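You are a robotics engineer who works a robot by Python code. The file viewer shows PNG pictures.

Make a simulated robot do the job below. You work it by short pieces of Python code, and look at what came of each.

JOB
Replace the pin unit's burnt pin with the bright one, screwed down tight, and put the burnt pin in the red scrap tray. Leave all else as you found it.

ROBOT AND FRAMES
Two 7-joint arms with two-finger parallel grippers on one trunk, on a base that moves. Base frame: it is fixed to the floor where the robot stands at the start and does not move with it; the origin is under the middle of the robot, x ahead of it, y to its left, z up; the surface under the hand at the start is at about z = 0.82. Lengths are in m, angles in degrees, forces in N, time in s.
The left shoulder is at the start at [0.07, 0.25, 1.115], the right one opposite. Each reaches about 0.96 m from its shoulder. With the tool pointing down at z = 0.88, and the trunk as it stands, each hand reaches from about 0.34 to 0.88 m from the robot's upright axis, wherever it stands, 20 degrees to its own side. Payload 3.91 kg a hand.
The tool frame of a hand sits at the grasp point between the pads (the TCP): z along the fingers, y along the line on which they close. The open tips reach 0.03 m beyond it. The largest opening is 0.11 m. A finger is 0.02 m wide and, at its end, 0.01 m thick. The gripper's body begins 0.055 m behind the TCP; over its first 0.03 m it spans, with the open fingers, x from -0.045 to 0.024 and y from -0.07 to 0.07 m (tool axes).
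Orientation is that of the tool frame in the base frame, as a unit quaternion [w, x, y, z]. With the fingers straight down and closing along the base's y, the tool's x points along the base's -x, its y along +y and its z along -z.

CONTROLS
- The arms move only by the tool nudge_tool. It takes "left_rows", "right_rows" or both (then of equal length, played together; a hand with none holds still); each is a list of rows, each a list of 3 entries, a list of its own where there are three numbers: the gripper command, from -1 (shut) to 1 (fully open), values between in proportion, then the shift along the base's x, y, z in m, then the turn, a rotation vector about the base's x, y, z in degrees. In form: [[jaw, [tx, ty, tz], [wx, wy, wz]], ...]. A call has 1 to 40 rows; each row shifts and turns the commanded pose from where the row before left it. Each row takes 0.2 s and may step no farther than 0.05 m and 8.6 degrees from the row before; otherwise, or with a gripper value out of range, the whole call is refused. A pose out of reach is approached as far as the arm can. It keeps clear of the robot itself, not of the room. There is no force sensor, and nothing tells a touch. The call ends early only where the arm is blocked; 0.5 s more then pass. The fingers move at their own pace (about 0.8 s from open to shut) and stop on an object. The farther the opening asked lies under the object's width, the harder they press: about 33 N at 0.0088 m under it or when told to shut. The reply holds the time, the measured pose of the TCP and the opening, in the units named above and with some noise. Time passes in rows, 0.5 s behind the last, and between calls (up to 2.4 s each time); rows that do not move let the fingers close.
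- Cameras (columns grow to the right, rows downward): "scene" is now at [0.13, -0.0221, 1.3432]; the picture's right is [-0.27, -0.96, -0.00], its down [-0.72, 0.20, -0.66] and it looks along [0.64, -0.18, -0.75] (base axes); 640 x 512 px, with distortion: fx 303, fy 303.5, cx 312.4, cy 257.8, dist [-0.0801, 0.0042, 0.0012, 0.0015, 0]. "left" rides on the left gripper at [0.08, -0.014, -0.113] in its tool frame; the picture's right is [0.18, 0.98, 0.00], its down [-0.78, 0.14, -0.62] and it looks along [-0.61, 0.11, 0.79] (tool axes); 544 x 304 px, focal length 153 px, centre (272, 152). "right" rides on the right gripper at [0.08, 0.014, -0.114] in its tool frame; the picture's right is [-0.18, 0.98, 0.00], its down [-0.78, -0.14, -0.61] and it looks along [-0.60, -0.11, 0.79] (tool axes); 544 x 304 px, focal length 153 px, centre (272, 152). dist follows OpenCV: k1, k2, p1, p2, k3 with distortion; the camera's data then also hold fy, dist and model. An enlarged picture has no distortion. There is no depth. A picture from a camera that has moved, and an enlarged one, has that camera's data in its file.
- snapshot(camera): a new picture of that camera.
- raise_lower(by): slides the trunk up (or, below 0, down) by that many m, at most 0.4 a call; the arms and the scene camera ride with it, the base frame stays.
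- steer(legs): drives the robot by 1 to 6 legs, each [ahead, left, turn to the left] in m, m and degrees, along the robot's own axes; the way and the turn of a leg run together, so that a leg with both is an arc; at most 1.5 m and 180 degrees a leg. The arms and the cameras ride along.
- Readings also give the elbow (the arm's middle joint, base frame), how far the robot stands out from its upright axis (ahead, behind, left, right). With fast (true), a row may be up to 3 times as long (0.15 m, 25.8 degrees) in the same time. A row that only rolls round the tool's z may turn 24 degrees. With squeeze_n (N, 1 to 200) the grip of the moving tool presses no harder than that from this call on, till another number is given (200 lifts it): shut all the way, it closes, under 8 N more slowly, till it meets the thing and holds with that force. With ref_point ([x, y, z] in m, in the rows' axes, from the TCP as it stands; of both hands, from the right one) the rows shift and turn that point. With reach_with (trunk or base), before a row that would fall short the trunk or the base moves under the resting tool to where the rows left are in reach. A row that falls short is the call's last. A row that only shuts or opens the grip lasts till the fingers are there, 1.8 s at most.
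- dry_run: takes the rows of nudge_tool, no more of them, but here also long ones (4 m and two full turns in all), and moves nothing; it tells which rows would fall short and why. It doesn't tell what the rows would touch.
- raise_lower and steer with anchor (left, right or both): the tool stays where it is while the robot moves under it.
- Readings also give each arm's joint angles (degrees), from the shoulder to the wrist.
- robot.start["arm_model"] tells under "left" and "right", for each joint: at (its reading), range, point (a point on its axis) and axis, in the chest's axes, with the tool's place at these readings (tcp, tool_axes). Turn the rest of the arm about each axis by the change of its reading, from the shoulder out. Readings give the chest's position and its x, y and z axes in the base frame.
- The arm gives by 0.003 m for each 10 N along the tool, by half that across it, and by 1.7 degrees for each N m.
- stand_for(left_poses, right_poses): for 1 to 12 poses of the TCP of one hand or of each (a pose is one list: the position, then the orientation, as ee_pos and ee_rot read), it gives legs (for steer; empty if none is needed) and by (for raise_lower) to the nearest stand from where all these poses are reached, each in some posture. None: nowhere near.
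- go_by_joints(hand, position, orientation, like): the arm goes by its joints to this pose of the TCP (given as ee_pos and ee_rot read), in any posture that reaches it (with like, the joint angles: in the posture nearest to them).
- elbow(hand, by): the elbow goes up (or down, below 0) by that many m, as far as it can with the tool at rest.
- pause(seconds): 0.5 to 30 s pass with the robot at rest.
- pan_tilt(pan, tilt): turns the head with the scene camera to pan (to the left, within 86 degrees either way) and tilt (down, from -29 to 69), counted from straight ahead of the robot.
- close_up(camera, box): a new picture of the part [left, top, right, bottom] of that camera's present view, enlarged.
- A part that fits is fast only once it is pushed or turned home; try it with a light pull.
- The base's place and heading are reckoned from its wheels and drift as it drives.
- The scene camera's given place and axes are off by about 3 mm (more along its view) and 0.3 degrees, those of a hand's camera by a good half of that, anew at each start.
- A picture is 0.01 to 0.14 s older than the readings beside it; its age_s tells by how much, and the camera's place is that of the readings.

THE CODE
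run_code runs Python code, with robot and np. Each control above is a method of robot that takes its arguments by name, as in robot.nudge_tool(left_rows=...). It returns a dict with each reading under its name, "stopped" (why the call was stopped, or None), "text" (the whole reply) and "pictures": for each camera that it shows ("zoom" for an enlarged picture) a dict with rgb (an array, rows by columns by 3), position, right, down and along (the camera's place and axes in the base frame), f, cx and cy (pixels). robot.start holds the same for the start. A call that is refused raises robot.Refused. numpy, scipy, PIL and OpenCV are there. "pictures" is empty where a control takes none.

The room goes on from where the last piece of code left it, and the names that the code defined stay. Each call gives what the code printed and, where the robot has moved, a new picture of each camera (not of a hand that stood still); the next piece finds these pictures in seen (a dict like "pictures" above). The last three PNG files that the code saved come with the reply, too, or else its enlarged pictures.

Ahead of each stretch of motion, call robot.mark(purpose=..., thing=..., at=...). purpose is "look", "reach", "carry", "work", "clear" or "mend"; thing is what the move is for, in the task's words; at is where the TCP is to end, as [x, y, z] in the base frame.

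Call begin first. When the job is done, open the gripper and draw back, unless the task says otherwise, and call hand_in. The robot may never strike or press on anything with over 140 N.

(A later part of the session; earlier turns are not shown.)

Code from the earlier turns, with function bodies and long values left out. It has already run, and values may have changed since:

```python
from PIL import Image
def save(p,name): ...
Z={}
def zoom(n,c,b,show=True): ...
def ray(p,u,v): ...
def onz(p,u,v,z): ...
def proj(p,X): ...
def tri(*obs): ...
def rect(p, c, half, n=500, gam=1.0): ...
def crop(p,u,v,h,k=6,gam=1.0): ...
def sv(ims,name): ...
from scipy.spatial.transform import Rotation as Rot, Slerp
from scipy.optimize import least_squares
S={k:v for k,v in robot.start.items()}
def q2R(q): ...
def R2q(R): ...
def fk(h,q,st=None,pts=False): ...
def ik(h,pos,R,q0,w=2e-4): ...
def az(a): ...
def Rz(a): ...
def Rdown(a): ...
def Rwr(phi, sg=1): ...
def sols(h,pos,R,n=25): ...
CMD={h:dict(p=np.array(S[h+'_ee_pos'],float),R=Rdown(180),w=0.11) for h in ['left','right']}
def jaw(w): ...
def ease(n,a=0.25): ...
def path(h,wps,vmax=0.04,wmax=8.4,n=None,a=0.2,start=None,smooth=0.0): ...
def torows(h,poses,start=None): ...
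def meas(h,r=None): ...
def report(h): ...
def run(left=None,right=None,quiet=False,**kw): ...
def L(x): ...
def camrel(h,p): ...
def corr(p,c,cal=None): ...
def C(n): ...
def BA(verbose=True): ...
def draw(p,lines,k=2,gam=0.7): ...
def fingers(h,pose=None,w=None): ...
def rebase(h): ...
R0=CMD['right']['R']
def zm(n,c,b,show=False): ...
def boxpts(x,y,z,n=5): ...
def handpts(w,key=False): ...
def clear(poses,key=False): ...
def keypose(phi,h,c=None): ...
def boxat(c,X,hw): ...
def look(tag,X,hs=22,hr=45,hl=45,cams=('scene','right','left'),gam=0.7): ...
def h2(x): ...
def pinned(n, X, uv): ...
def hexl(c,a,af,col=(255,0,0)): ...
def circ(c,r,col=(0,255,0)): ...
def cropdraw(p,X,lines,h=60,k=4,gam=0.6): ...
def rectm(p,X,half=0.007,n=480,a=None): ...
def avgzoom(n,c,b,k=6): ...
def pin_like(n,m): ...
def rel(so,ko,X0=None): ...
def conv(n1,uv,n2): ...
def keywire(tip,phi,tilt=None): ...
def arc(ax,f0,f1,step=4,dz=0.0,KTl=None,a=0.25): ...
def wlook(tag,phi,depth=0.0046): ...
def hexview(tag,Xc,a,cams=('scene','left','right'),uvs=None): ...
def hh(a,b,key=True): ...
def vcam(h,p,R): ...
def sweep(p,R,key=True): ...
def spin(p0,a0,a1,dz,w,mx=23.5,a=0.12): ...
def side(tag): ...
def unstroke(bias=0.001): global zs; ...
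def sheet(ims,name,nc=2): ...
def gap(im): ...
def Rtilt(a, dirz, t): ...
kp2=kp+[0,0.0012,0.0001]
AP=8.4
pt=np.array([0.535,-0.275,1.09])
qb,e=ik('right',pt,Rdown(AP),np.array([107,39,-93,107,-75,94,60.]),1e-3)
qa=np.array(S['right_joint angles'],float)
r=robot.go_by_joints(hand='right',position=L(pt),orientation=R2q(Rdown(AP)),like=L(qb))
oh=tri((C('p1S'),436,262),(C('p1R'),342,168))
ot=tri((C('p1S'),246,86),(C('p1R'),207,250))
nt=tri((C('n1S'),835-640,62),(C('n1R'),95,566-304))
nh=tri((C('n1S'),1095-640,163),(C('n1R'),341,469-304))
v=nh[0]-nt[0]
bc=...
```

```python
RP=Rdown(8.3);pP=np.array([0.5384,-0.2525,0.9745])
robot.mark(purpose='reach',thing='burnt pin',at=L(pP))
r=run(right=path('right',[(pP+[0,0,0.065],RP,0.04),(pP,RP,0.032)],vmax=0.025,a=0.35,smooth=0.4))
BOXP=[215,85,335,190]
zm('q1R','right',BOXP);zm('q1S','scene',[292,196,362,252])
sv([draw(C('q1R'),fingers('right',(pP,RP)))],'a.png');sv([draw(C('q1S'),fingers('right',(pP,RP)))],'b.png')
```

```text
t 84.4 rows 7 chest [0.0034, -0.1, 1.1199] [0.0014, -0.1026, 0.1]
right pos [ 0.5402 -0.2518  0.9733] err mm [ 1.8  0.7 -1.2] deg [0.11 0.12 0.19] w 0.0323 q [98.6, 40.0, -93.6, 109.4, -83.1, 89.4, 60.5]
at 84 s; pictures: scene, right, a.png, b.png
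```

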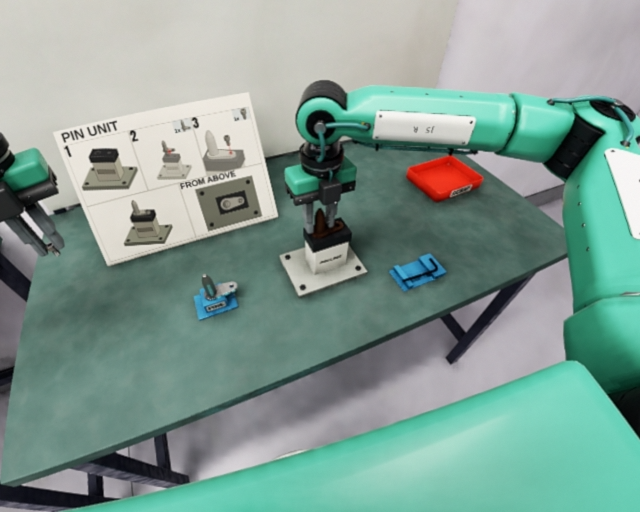

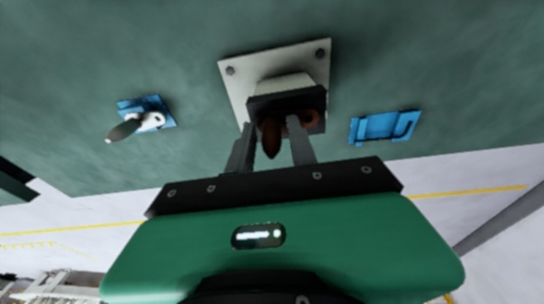

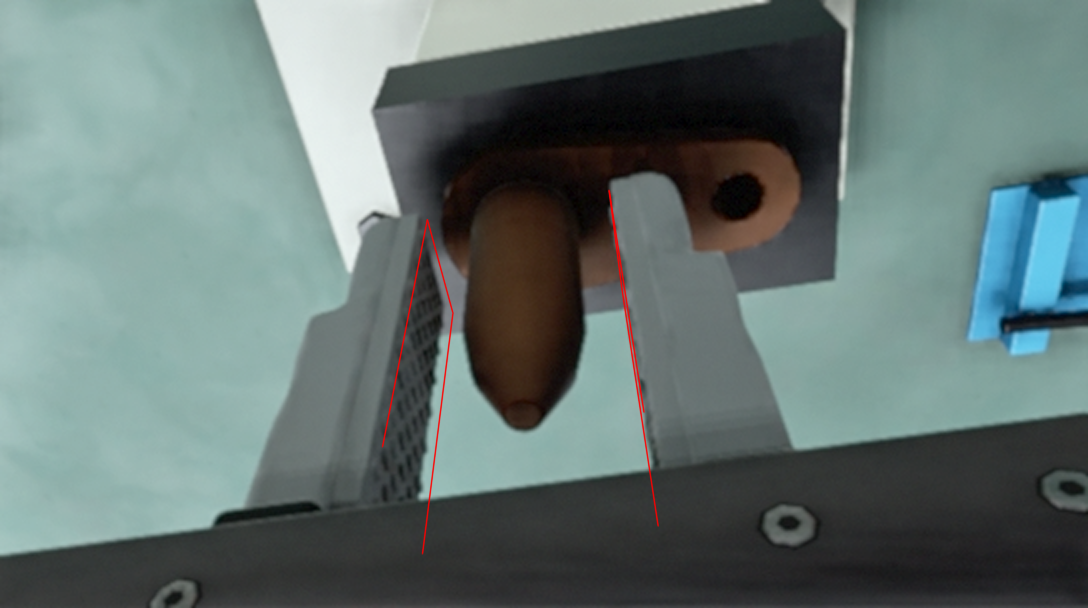

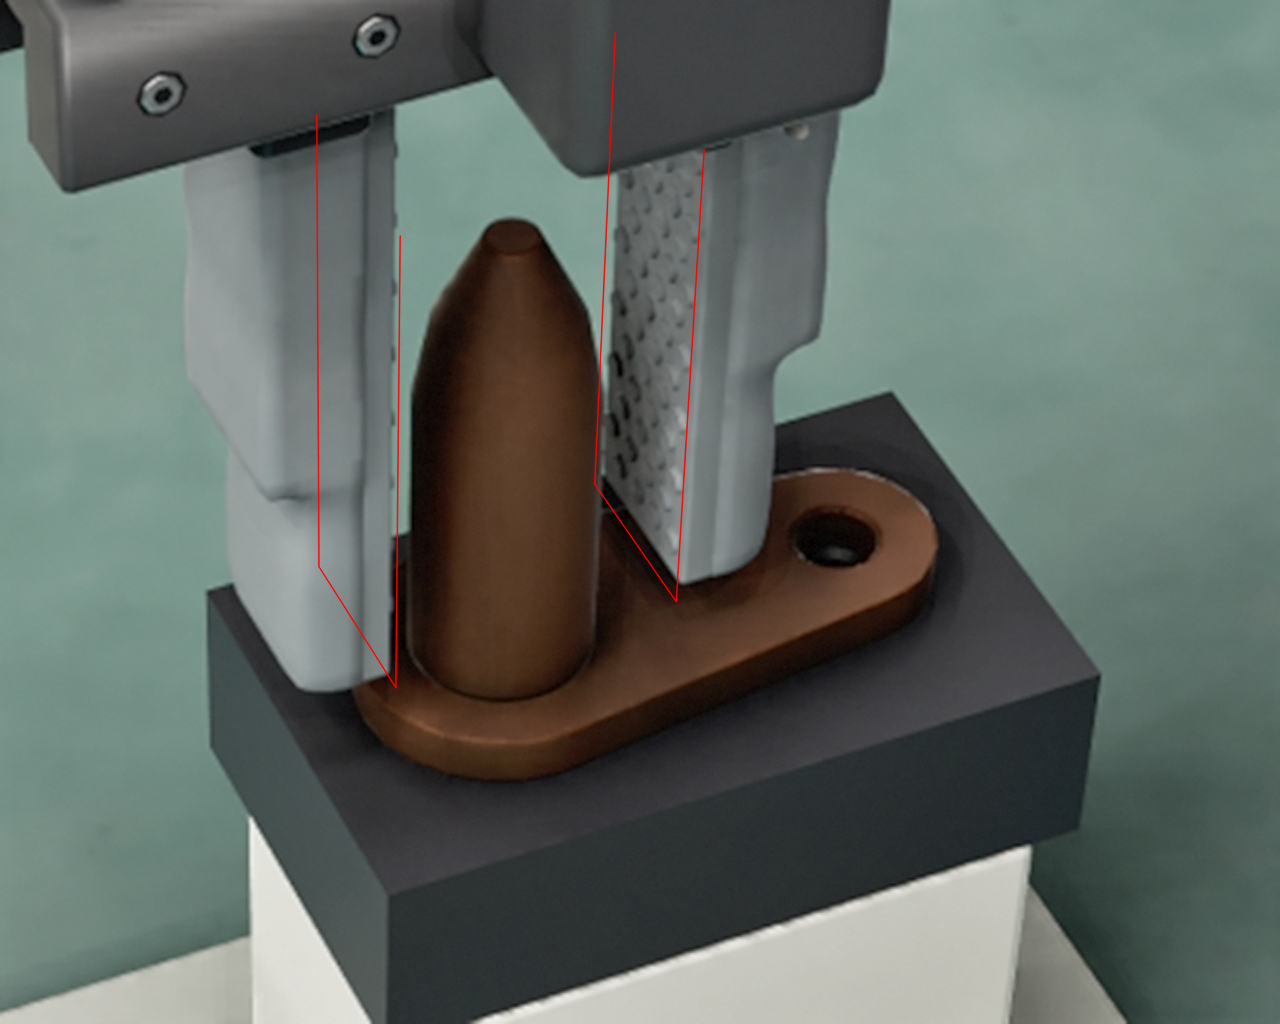

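```python
r=run(right=[(pP,RP,0.0)])
zm('q2R','right',BOXP);zm('q2S','scene',[292,196,362,252]);zm('q2Rb','right',[240,100,330,165])
robot.mark(purpose='carry',thing='burnt pin',at=[0.755,-0.705,0.876])
r=run(right=path('right',[(pP+[0,0,0.04],RP,0)],vmax=0.012,a=0.35))
zm('q3R','right',BOXP);zm('q3S','scene',[292,190,362,246]);zm('q3L','left',[390,140,470,195])
sv([draw(C('q2R'),[],1),draw(C('q3R'),[],1)],'a.png');sv([draw(C('q3S'),[])],'b.png');sv([draw(C('q3L'),[])],'c.png')
```

```text
t 84.9 rows 1 chest [0.0035, -0.1001, 1.1199] [0.0014, -0.1026, 0.1]
right pos [ 0.5401 -0.2515  0.9732] err mm [ 1.7  1.  -1.3] deg [ 0.21  0.25 -0.28] w 0.0193 q [98.6, 40.0, -93.6, 109.3, -83.1, 89.4, 61.1]
t 86.2 rows 5 chest [0.0048, -0.0992, 1.1174] [0.0014, -0.1026, 0.1]
right pos [ 0.5397 -0.2526  1.0146] err mm [ 1.3 -0.1  0.1] deg [ 0.21  0.25 -0.28] w 0.0195 q [102.8, 39.8, -92.4, 108.4, -78.8, 92.2, 60.6]
at 86 s; pictures: scene, right, a.png, b.png, c.png
```

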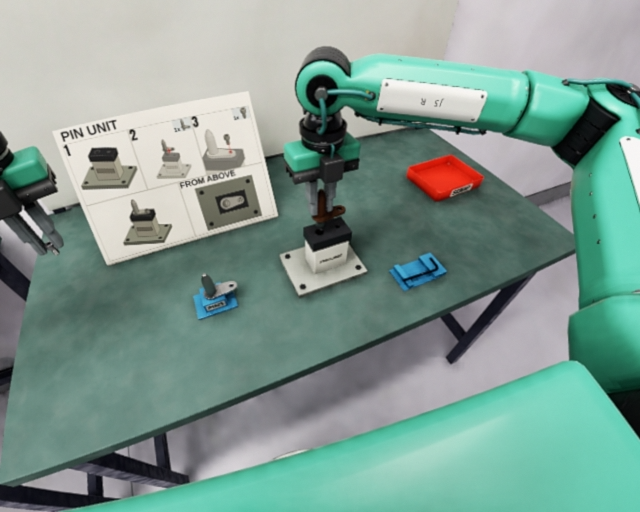

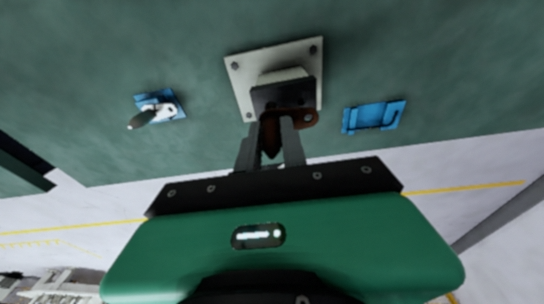

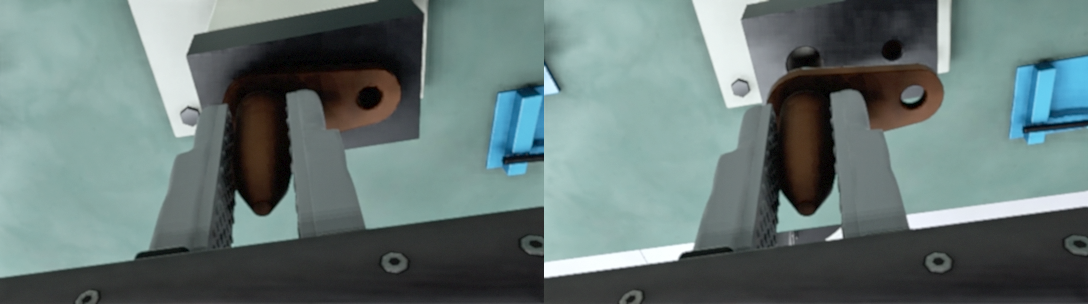

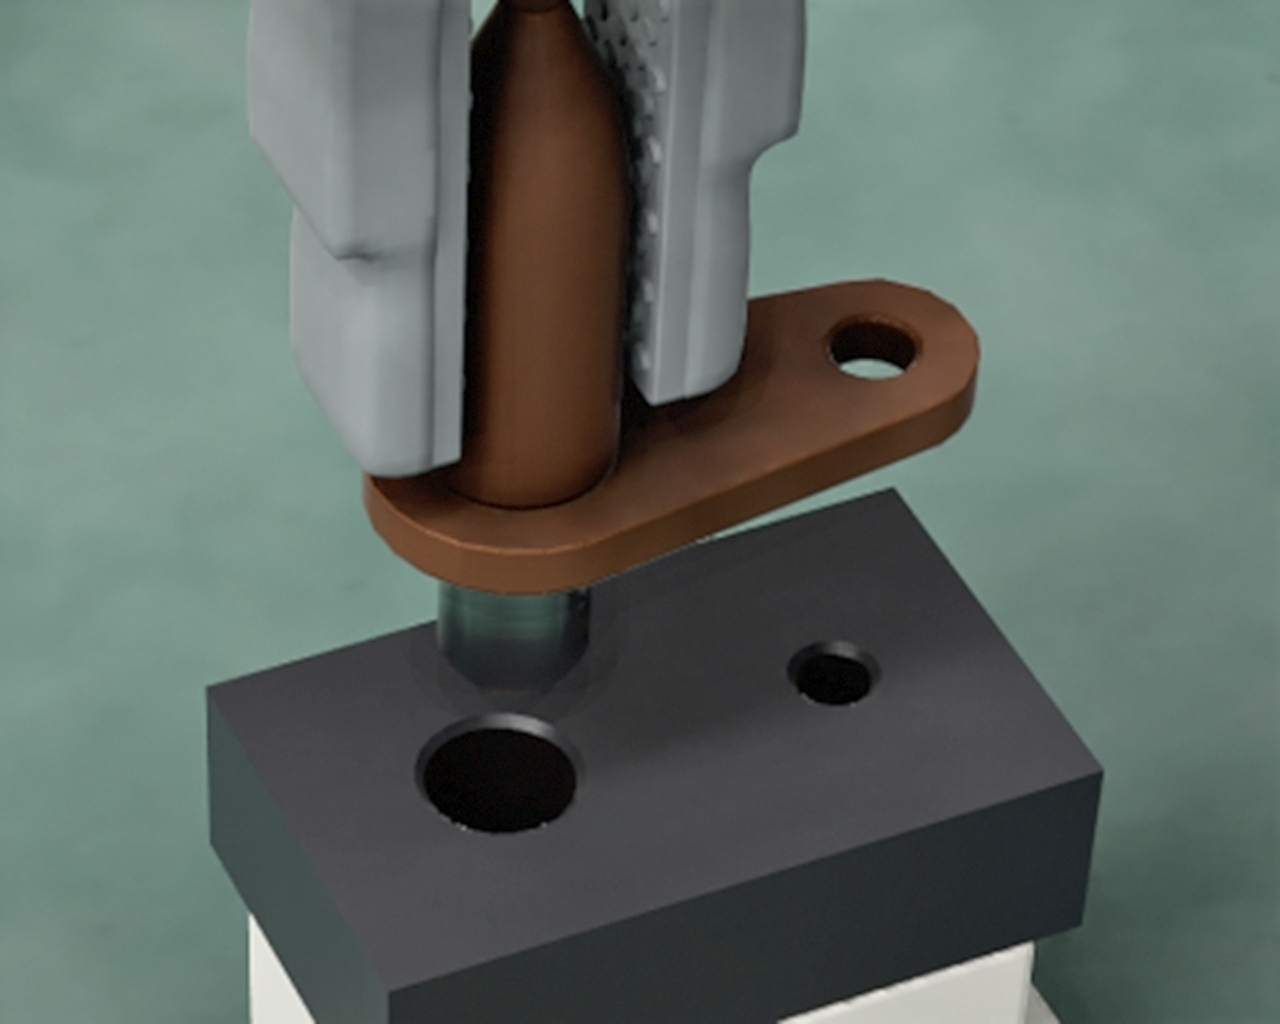

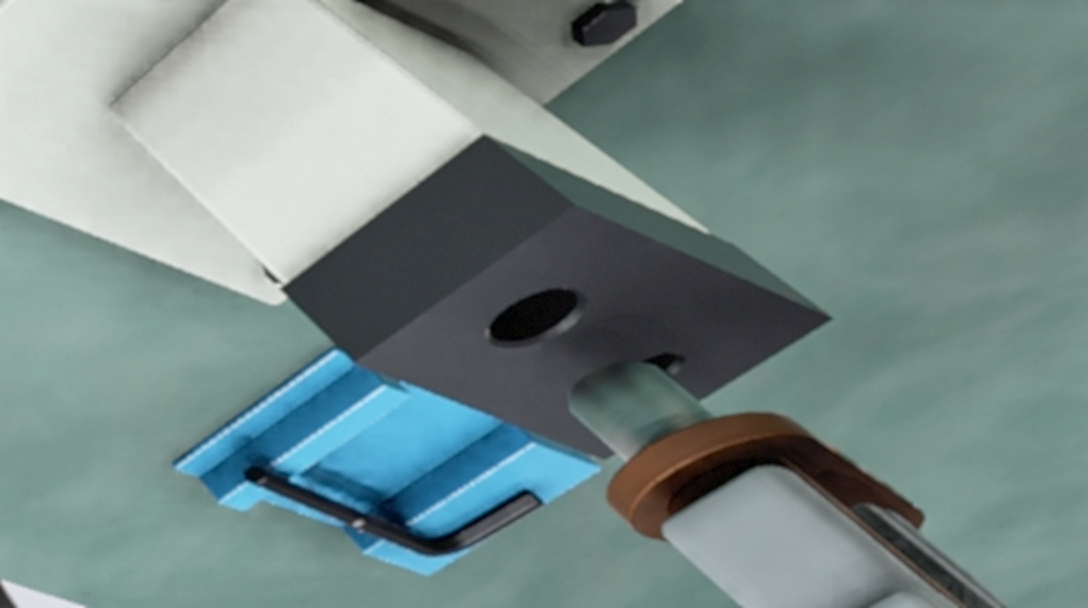

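```python
RT=Rtilt(-30,-30,50);pT=np.array([0.757,-0.700,0.872])
sl3=Slerp([0,1],Rot.from_matrix([RP,RT]))
pp=path('right',[(pP+[0.01,-0.03,0.065],sl3(0.05).as_matrix(),0),(np.array([0.62,-0.45,1.03]),sl3(0.45).as_matrix(),0),(pT+[-0.01,0.01,0.07],RT,0),(pT,RT,0)],vmax=0.045,a=0.22,smooth=0.7)
pinpts=np.vstack([boxpts((-.008,.008),(-.008,.008),(.043,.064),3),boxpts((-.016,.016),(-.016,.051),(.038,.043),4)])
print(len(pp),[round(float((pinpts@R.T+p)[:,2].min()),3) for p,R,w in pp]);print([round(float(p[1]),3) for p,R,w in pp]);print(clear(pp).T)
t=robot.dry_run(right_rows=torows('right',pp))['text'];print(t)
if t.startswith('every'):
    robot.mark(purpose='carry',thing='burnt pin',at=L(pT))
    r=run(right=pp)
    zm('t2S','scene',[400,145,490,210]);zm('t2R','right',[150,20,400,170])
    sv([draw(C('t2S'),[],1)],'a.png');sv([draw(C('t2R'),[])],'b.png')
```

```text
16 [0.958, 0.968, 0.973, 0.971, 0.969, 0.967, 0.961, 0.949, 0.938, 0.927, 0.916, 0.906, 0.89, 0.861, 0.837, 0.825]
[-0.262, -0.282, -0.314, -0.353, -0.393, -0.432, -0.47, -0.506, -0.543, -0.579, -0.615, -0.651, -0.682, -0.695, -0.698, -0.7]
[[ 60  70  74  78 102 136 141 153 175 202 224 251 254 253 249 247]
 [  0  10  42  85  94 115 142 172 199 226 252 266 279 287 289 291]
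 [152 162 166 163 161 158 150 137 125 112 100  88  71  42  17   5]]
every row is in reach
t 89.7 rows 16 chest [0.004, -0.1, 1.1136] [0.0015, -0.1027, 0.1]
right pos [ 0.757  -0.7018  0.8718] err mm [ 0.  -1.8 -0.2] deg [-0.04 -0.2   0.09] w 0.0195 q [85.5, 61.9, -101.4, 75.7, -137.0, 45.1, 70.4]
at 90 s; pictures: scene, right, a.png, b.png
```

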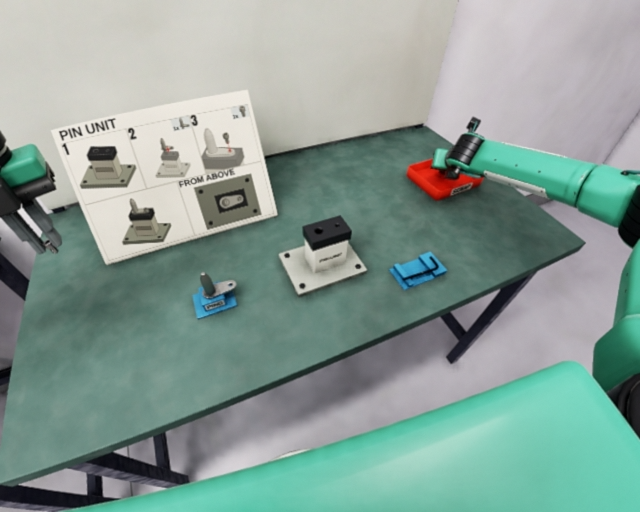

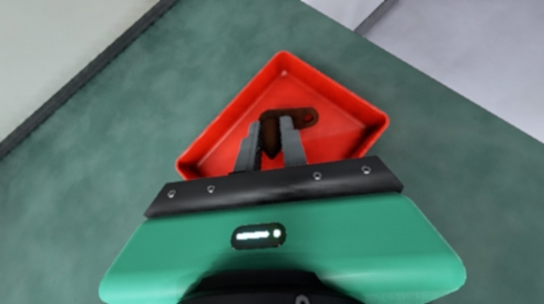

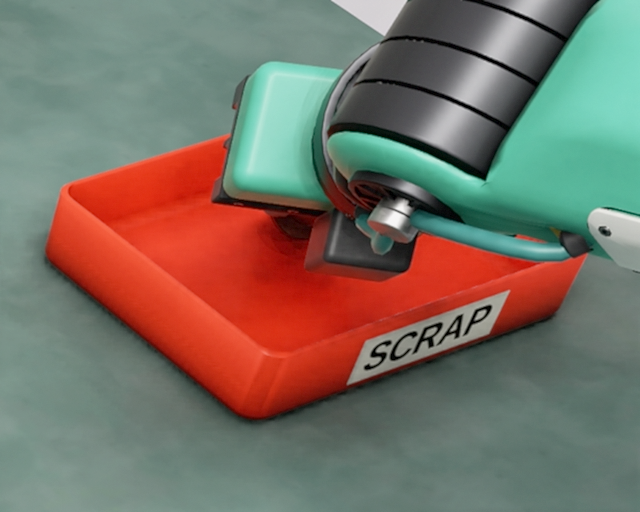

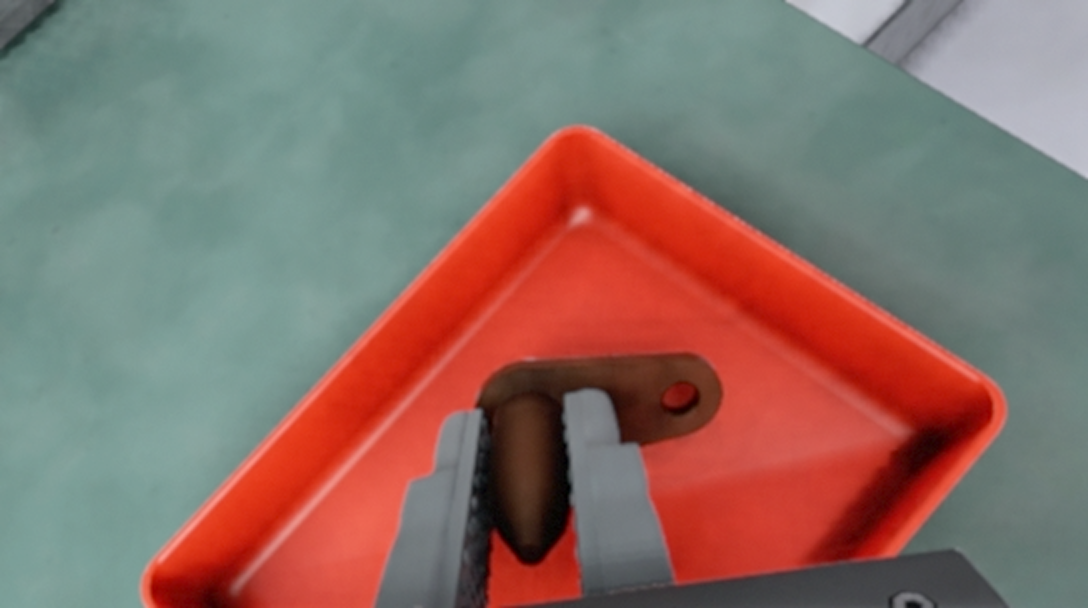

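```python
pN=np.array([0.5069,-0.026,0.8962])
robot.mark(purpose='clear',thing='burnt pin',at=L(pT+[-0.03,0.02,0.07]))
p_a=[(pT,RT,0.042)]
pp=path('right',[(pT+[-0.025,0.015,0.06],RT,0.042),(np.array([0.62,-0.47,1.01]),sl3(0.5).as_matrix(),0.042),(np.array([0.52,-0.2,1.01]),RP,0.04),(pN+[0,-0.005,0.075],RP,0.038),(pN+[0,0,0.05],RP,0.036),(pN,RP,0.032)],vmax=0.047,a=0.15,smooth=0.6,start=dict(p=pT,R=RT,w=0.042))
print(len(pp),clear(pp).T[0],hh([(CMD['left']['p'],CMD['left']['R'],0.012)]*len(pp),pp,False))
t=robot.dry_run(right_rows=torows('right',pp))['text'];print(t)
if t.startswith('every'):
    r=run(right=p_a+p_a,quiet=True)
    zm('t3R','right',[150,20,400,170]);sv([draw(C('t3R'),[])],'b.png')
```

```text
21 [247 247 245 226 201 174 147 129 110  69  45  45  46  48  48  74 114 151
 149 140 137] [647, 634, 610, 578, 547, 518, 490, 461, 427, 387, 348, 309, 270, 229, 186, 142, 100, 67, 59, 58, 58]
every row is in reach
at 91 s; pictures: scene, right, b.png
```

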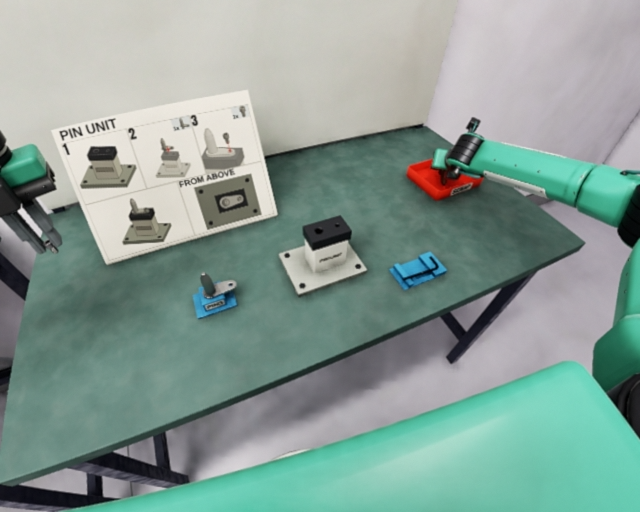

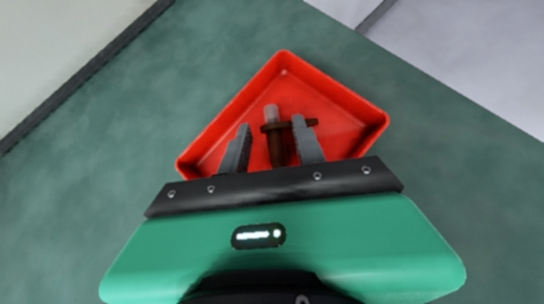

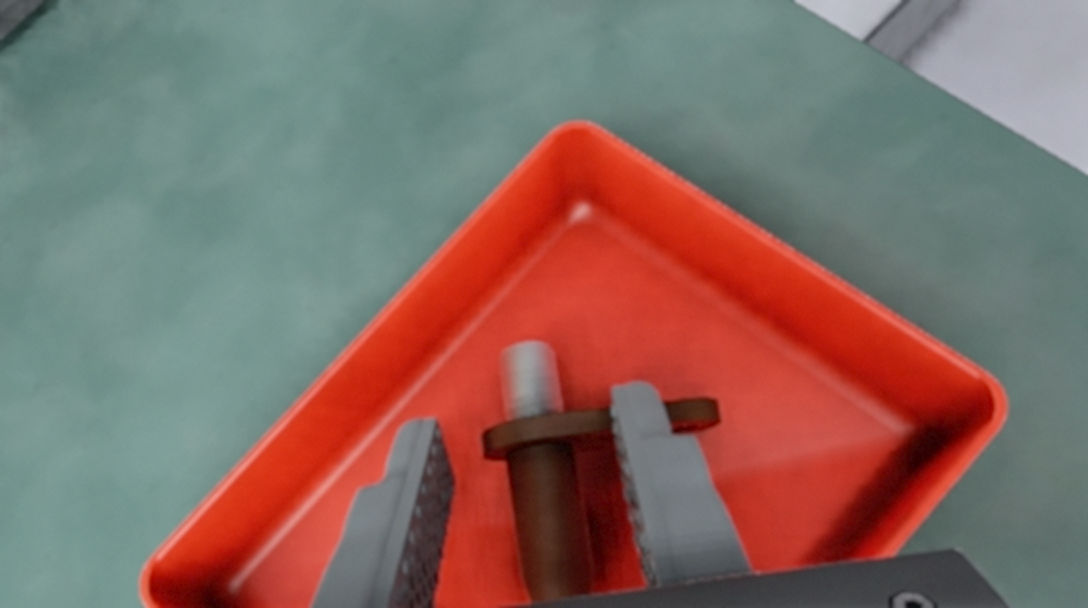

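```python
robot.mark(purpose='reach',thing='bright pin',at=L(pN))
r=run(right=pp)
zm('q4R','right',BOXP);zm('q4S','scene',[180,258,250,314]);zm('p2S','scene',[292,196,362,252])
sv([draw(C('q1R'),[],1),draw(C('q4R'),[],1)],'a.png');sv([draw(C('q4S'),fingers('right',(pN,RP)))],'b.png');sv([draw(C('q4R'),[])],'c.png')
```

```text
t 96.5 rows 21 chest [0.0031, -0.0982, 1.117] [0.0014, -0.1026, 0.1]
right pos [ 0.5078 -0.0266  0.8948] err mm [ 0.9 -0.6 -1.4] deg [-0.12  0.11  0.08] w 0.0323 q [92.9, 9.1, -97.6, 96.9, -88.2, 82.5, 79.2]
at 96 s; pictures: scene, right, a.png, b.png, c.png
```

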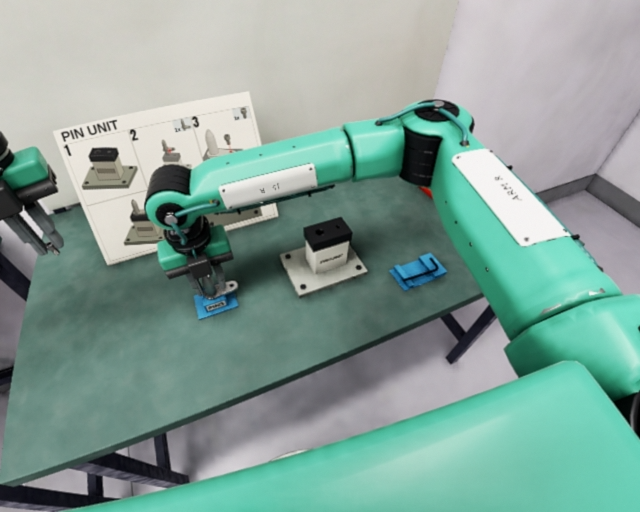

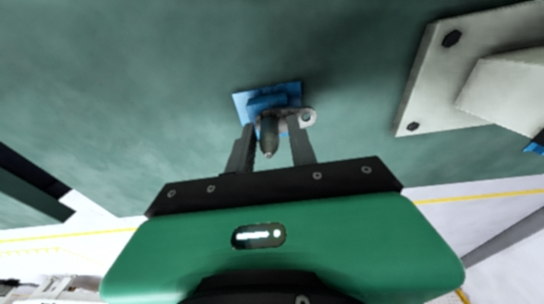

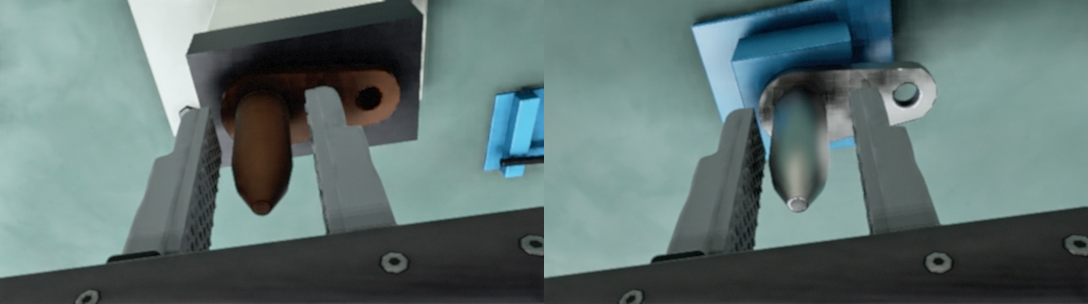

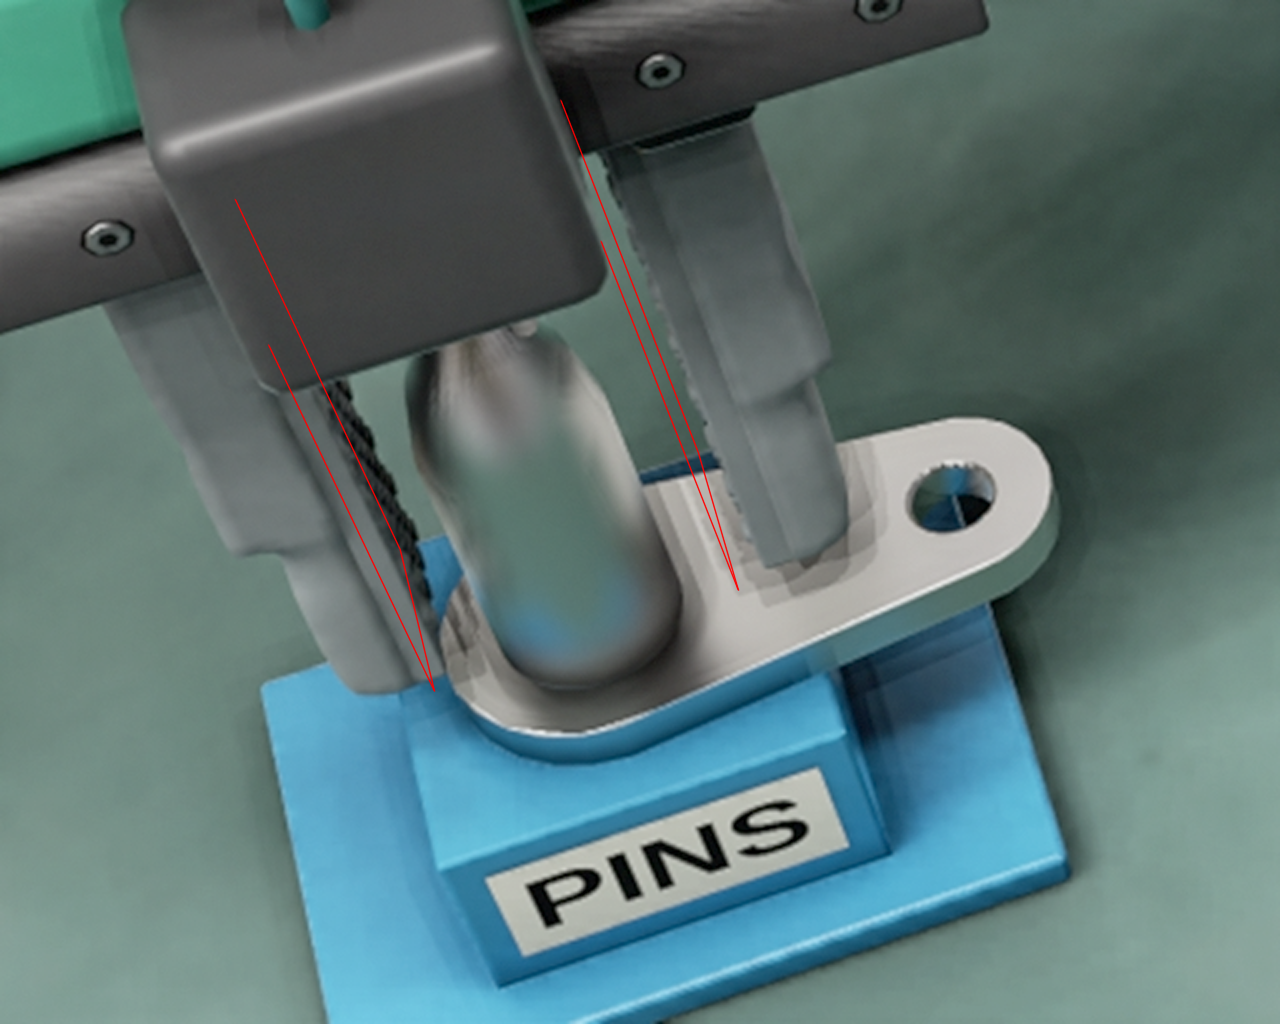

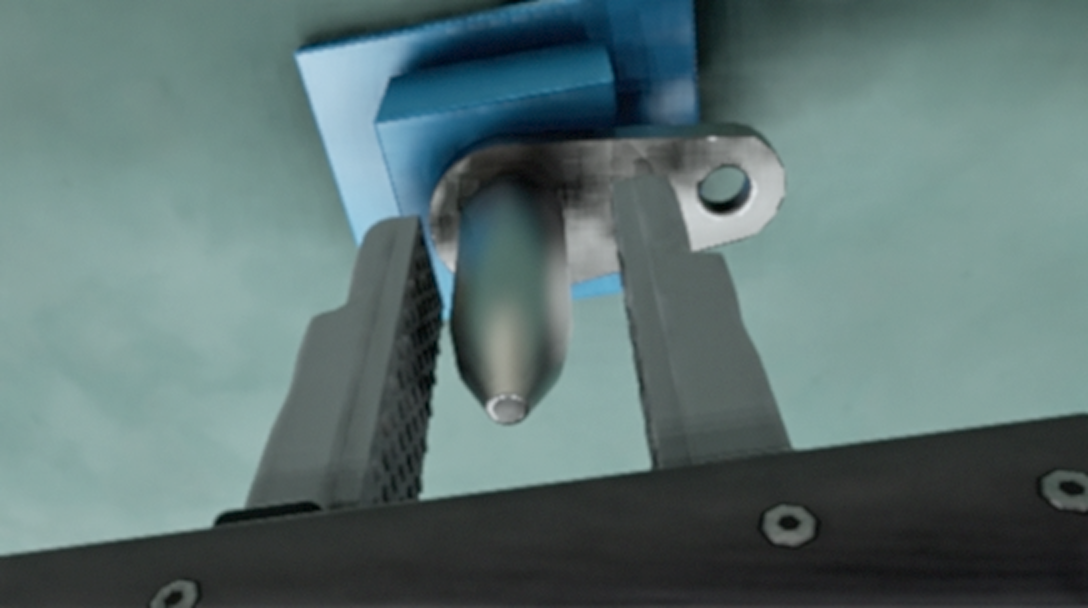

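```python
def tcam(n,h='right'):
    c=vcam(h,np.zeros(3),np.eye(3));c=corr(c,h)
    for k in ('f','cx','cy'): c[k]=Z[n][k]
    return c
tc=tcam('q4R');Pt=np.array([[0,0,-0.0175],[0,0.04,0.038]])
print(proj(tc,Pt)*2+0.5)
duv=(np.array([[507,408],[723,188]])-np.array([[523,414],[738,196]]))/2
rr=least_squares(lambda d:np.r_[(proj(tc,Pt+d/1000)-proj(tc,Pt)-duv).ravel(),d[2]*0.3],np.zeros(3));print(rr.x,rr.fun)
dT=rr.x/1000;dT[2]=0
pN2=pN+RP@dT;print(pN2)
robot.mark(purpose='reach',thing='bright pin',at=L(pN2))
r=run(right=[(pN2,RP,0.028),(pN2,RP,0.026),(pN2,RP,0)])
zm('q5R','right',BOXP);zm('q5Rb','right',[240,100,330,165])
sv([draw(C('q2Rb'),[],1),draw(C('q5Rb'),[],1)],'a.png')
```

```text
[[528.1947 411.7612]
 [740.243  191.3299]]
[ 1.4416 -2.2444  0.4175] [-0.7777 -0.7296  1.0239  0.9692  0.1253]
[ 0.508  -0.0236  0.8962]
t 97.5 rows 3 chest [0.0032, -0.0981, 1.117] [0.0015, -0.1027, 0.1]
right pos [ 0.508  -0.0235  0.8945] err mm [-0.    0.07 -1.7 ] deg [-0.25  0.21  0.08] w 0.0194 q [92.9, 8.6, -97.6, 96.2, -88.0, 82.7, 79.0]
at 98 s; pictures: scene, right, a.png
```

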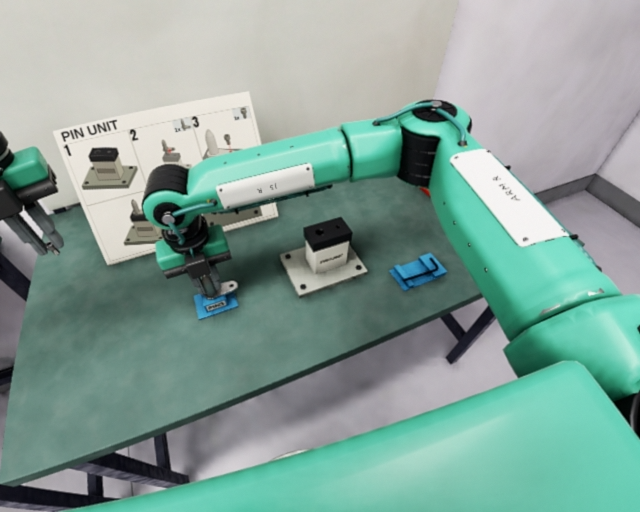

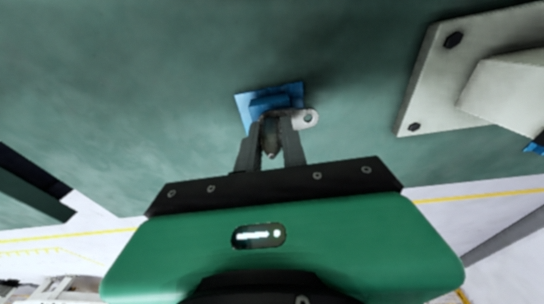

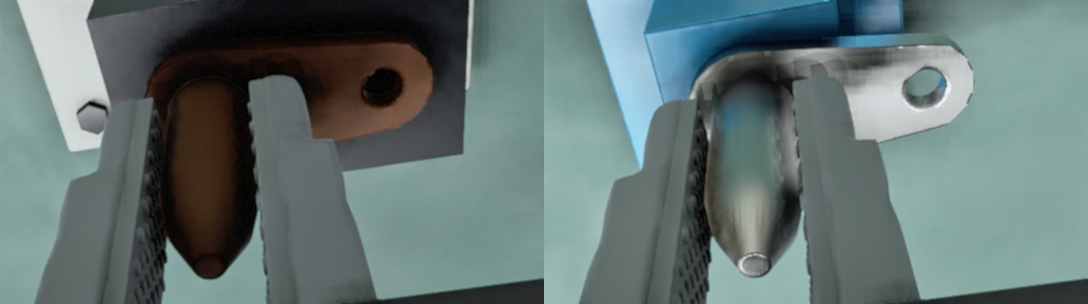

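```python
pH=pP+[0,0,0.026]
pp=path('right',[(pN2+[0,0,0.04],RP,0),(np.array([0.515,-0.09,1.01]),RP,0),(pP+[-0.005,0.04,0.055],RP,0),(pP+[0,0,0.045],RP,0),(pH,RP,0)],vmax=0.035,a=0.3,smooth=0.5)
for p,R,w in pp: print(p,end=' ')
robot.mark(purpose='carry',thing='bright pin',at=L(pP))
r=run(right=pp)
zm('q6R','right',[240,85,330,150]);zm('q6S','scene',[297,200,357,248]);zm('q6L','left',[405,148,455,180])
sv([draw(C('q6R'),[])],'a.png');sv([draw(C('q6S'),[])],'b.png');sv([draw(C('q6L'),[])],'c.png')
```

```text
[ 0.508  -0.0236  0.9062] [ 0.5081 -0.0243  0.9255] [ 0.5093 -0.0362  0.9502] [ 0.5118 -0.0593  0.9759] [ 0.5143 -0.0826  1.001 ] [ 0.5184 -0.1127  1.0136] [ 0.5235 -0.1465  1.019 ] [ 0.5286 -0.1803  1.0244] [ 0.5335 -0.2141  1.0275] [ 0.537  -0.2413  1.0213] [ 0.5384 -0.2524  1.0104] [ 0.5384 -0.2525  1.0005] t 100.5 rows 12 chest [0.0042, -0.0995, 1.1172] [0.0014, -0.1026, 0.1]
right pos [ 0.5389 -0.2538  1.0022] err mm [ 0.5 -1.3  1.7] deg [-0.25  0.21  0.08] w 0.0194 q [100.5, 40.0, -91.6, 108.9, -80.8, 92.3, 60.6]
at 100 s; pictures: scene, right, a.png, b.png, c.png
```

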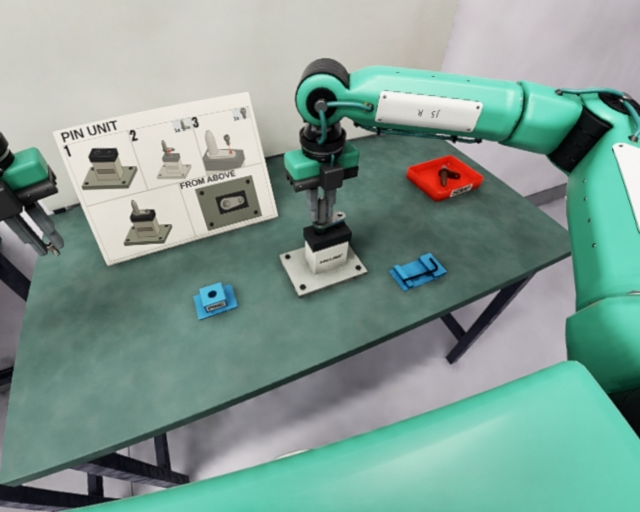

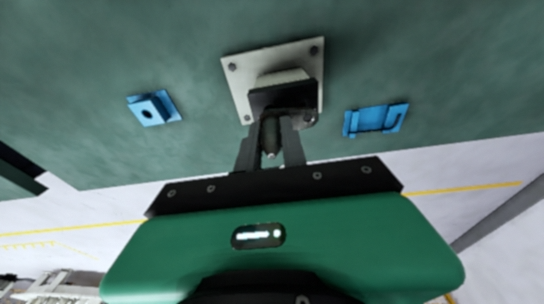

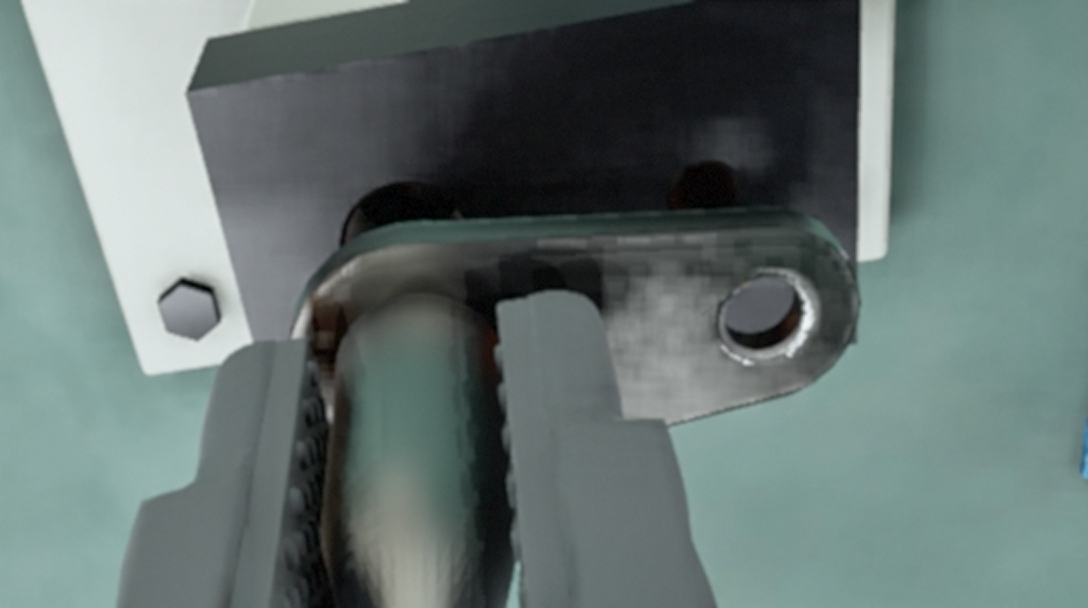

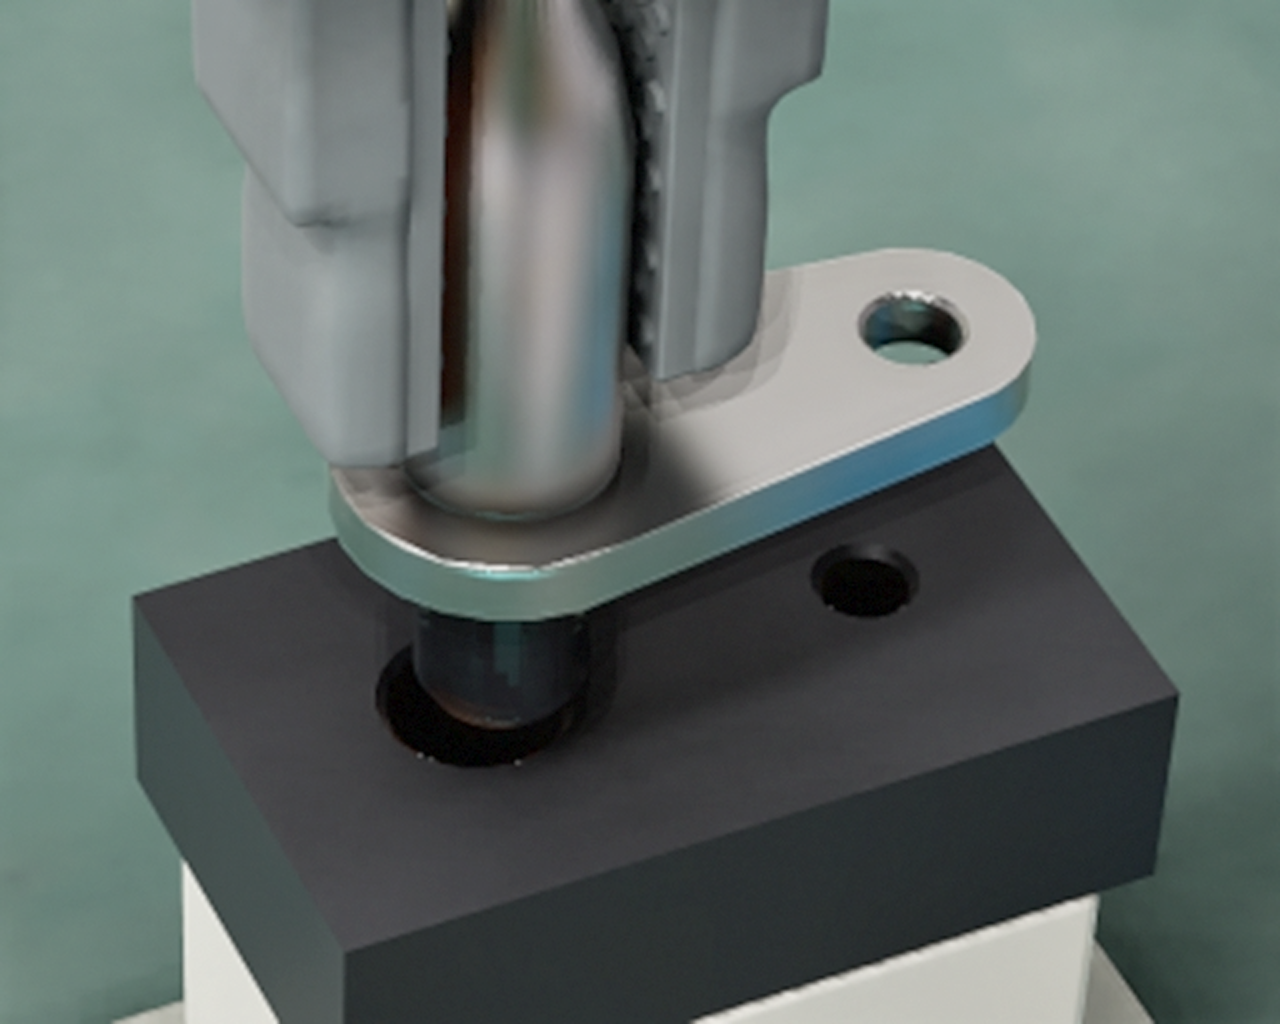

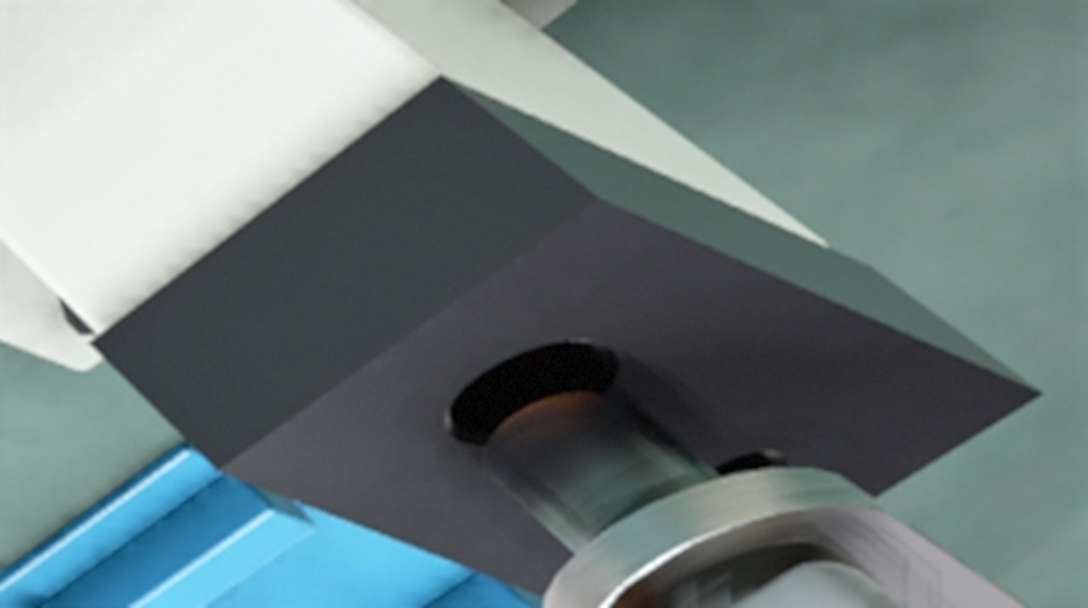

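```python
TH=np.array([0.5442,-0.2924,0.9304]);BO=TH-0.04*az(-81.7)
PCs={'q6S':pinned('q6S',BO,(476,698)),'q6L':pinned('q6L',BO,(533,392)),'q6R':pinned('q6R',BO+[0.5600-0.5384,-0.2260+0.2528,0],(187,93))}
print([proj(PCs[n],TH)*2+0.5 for n in PCs],proj(PCs['q6R'],BO)*2+0.5)
fh,e=tri((PCs['q6S'],*h2((913,326))),(PCs['q6R'],*h2((765,316))));print((fh-TH)*1000,e)
def pinwire(c,a=-81.7):  # c: centre of flag top on the pin axis
    R=(255,0,0);return [circ(c,0.016,R),circ(c,0.010,R),circ(c+0.04*az(a),0.0048,R),circ(c+0.04*az(a),0.011,R),circ(c-[0,0,0.005],0.016,R),circ(c-[0,0,0.0235],0.008,R),circ(c+[0,0,0.055],0.003,R)]
c0=fh-0.04*az(-81.7)
ls=pinwire(c0)+[circ(BO,0.0092),circ(TH,0.005)]
for n,f in zip(PCs,'abc'): sv([draw(PCs[n],ls,gam=0.55)],f+'.png')
```

```text
[array([864.3809, 578.3739]), array([744.507 , 476.6859]), array([705.0883, 197.7229])] [406.7512 249.063 ]
[-1.5646 -1.9294 31.7656] [0.09, 0.09]
at 100 s; pictures: a.png, b.png, c.png
```

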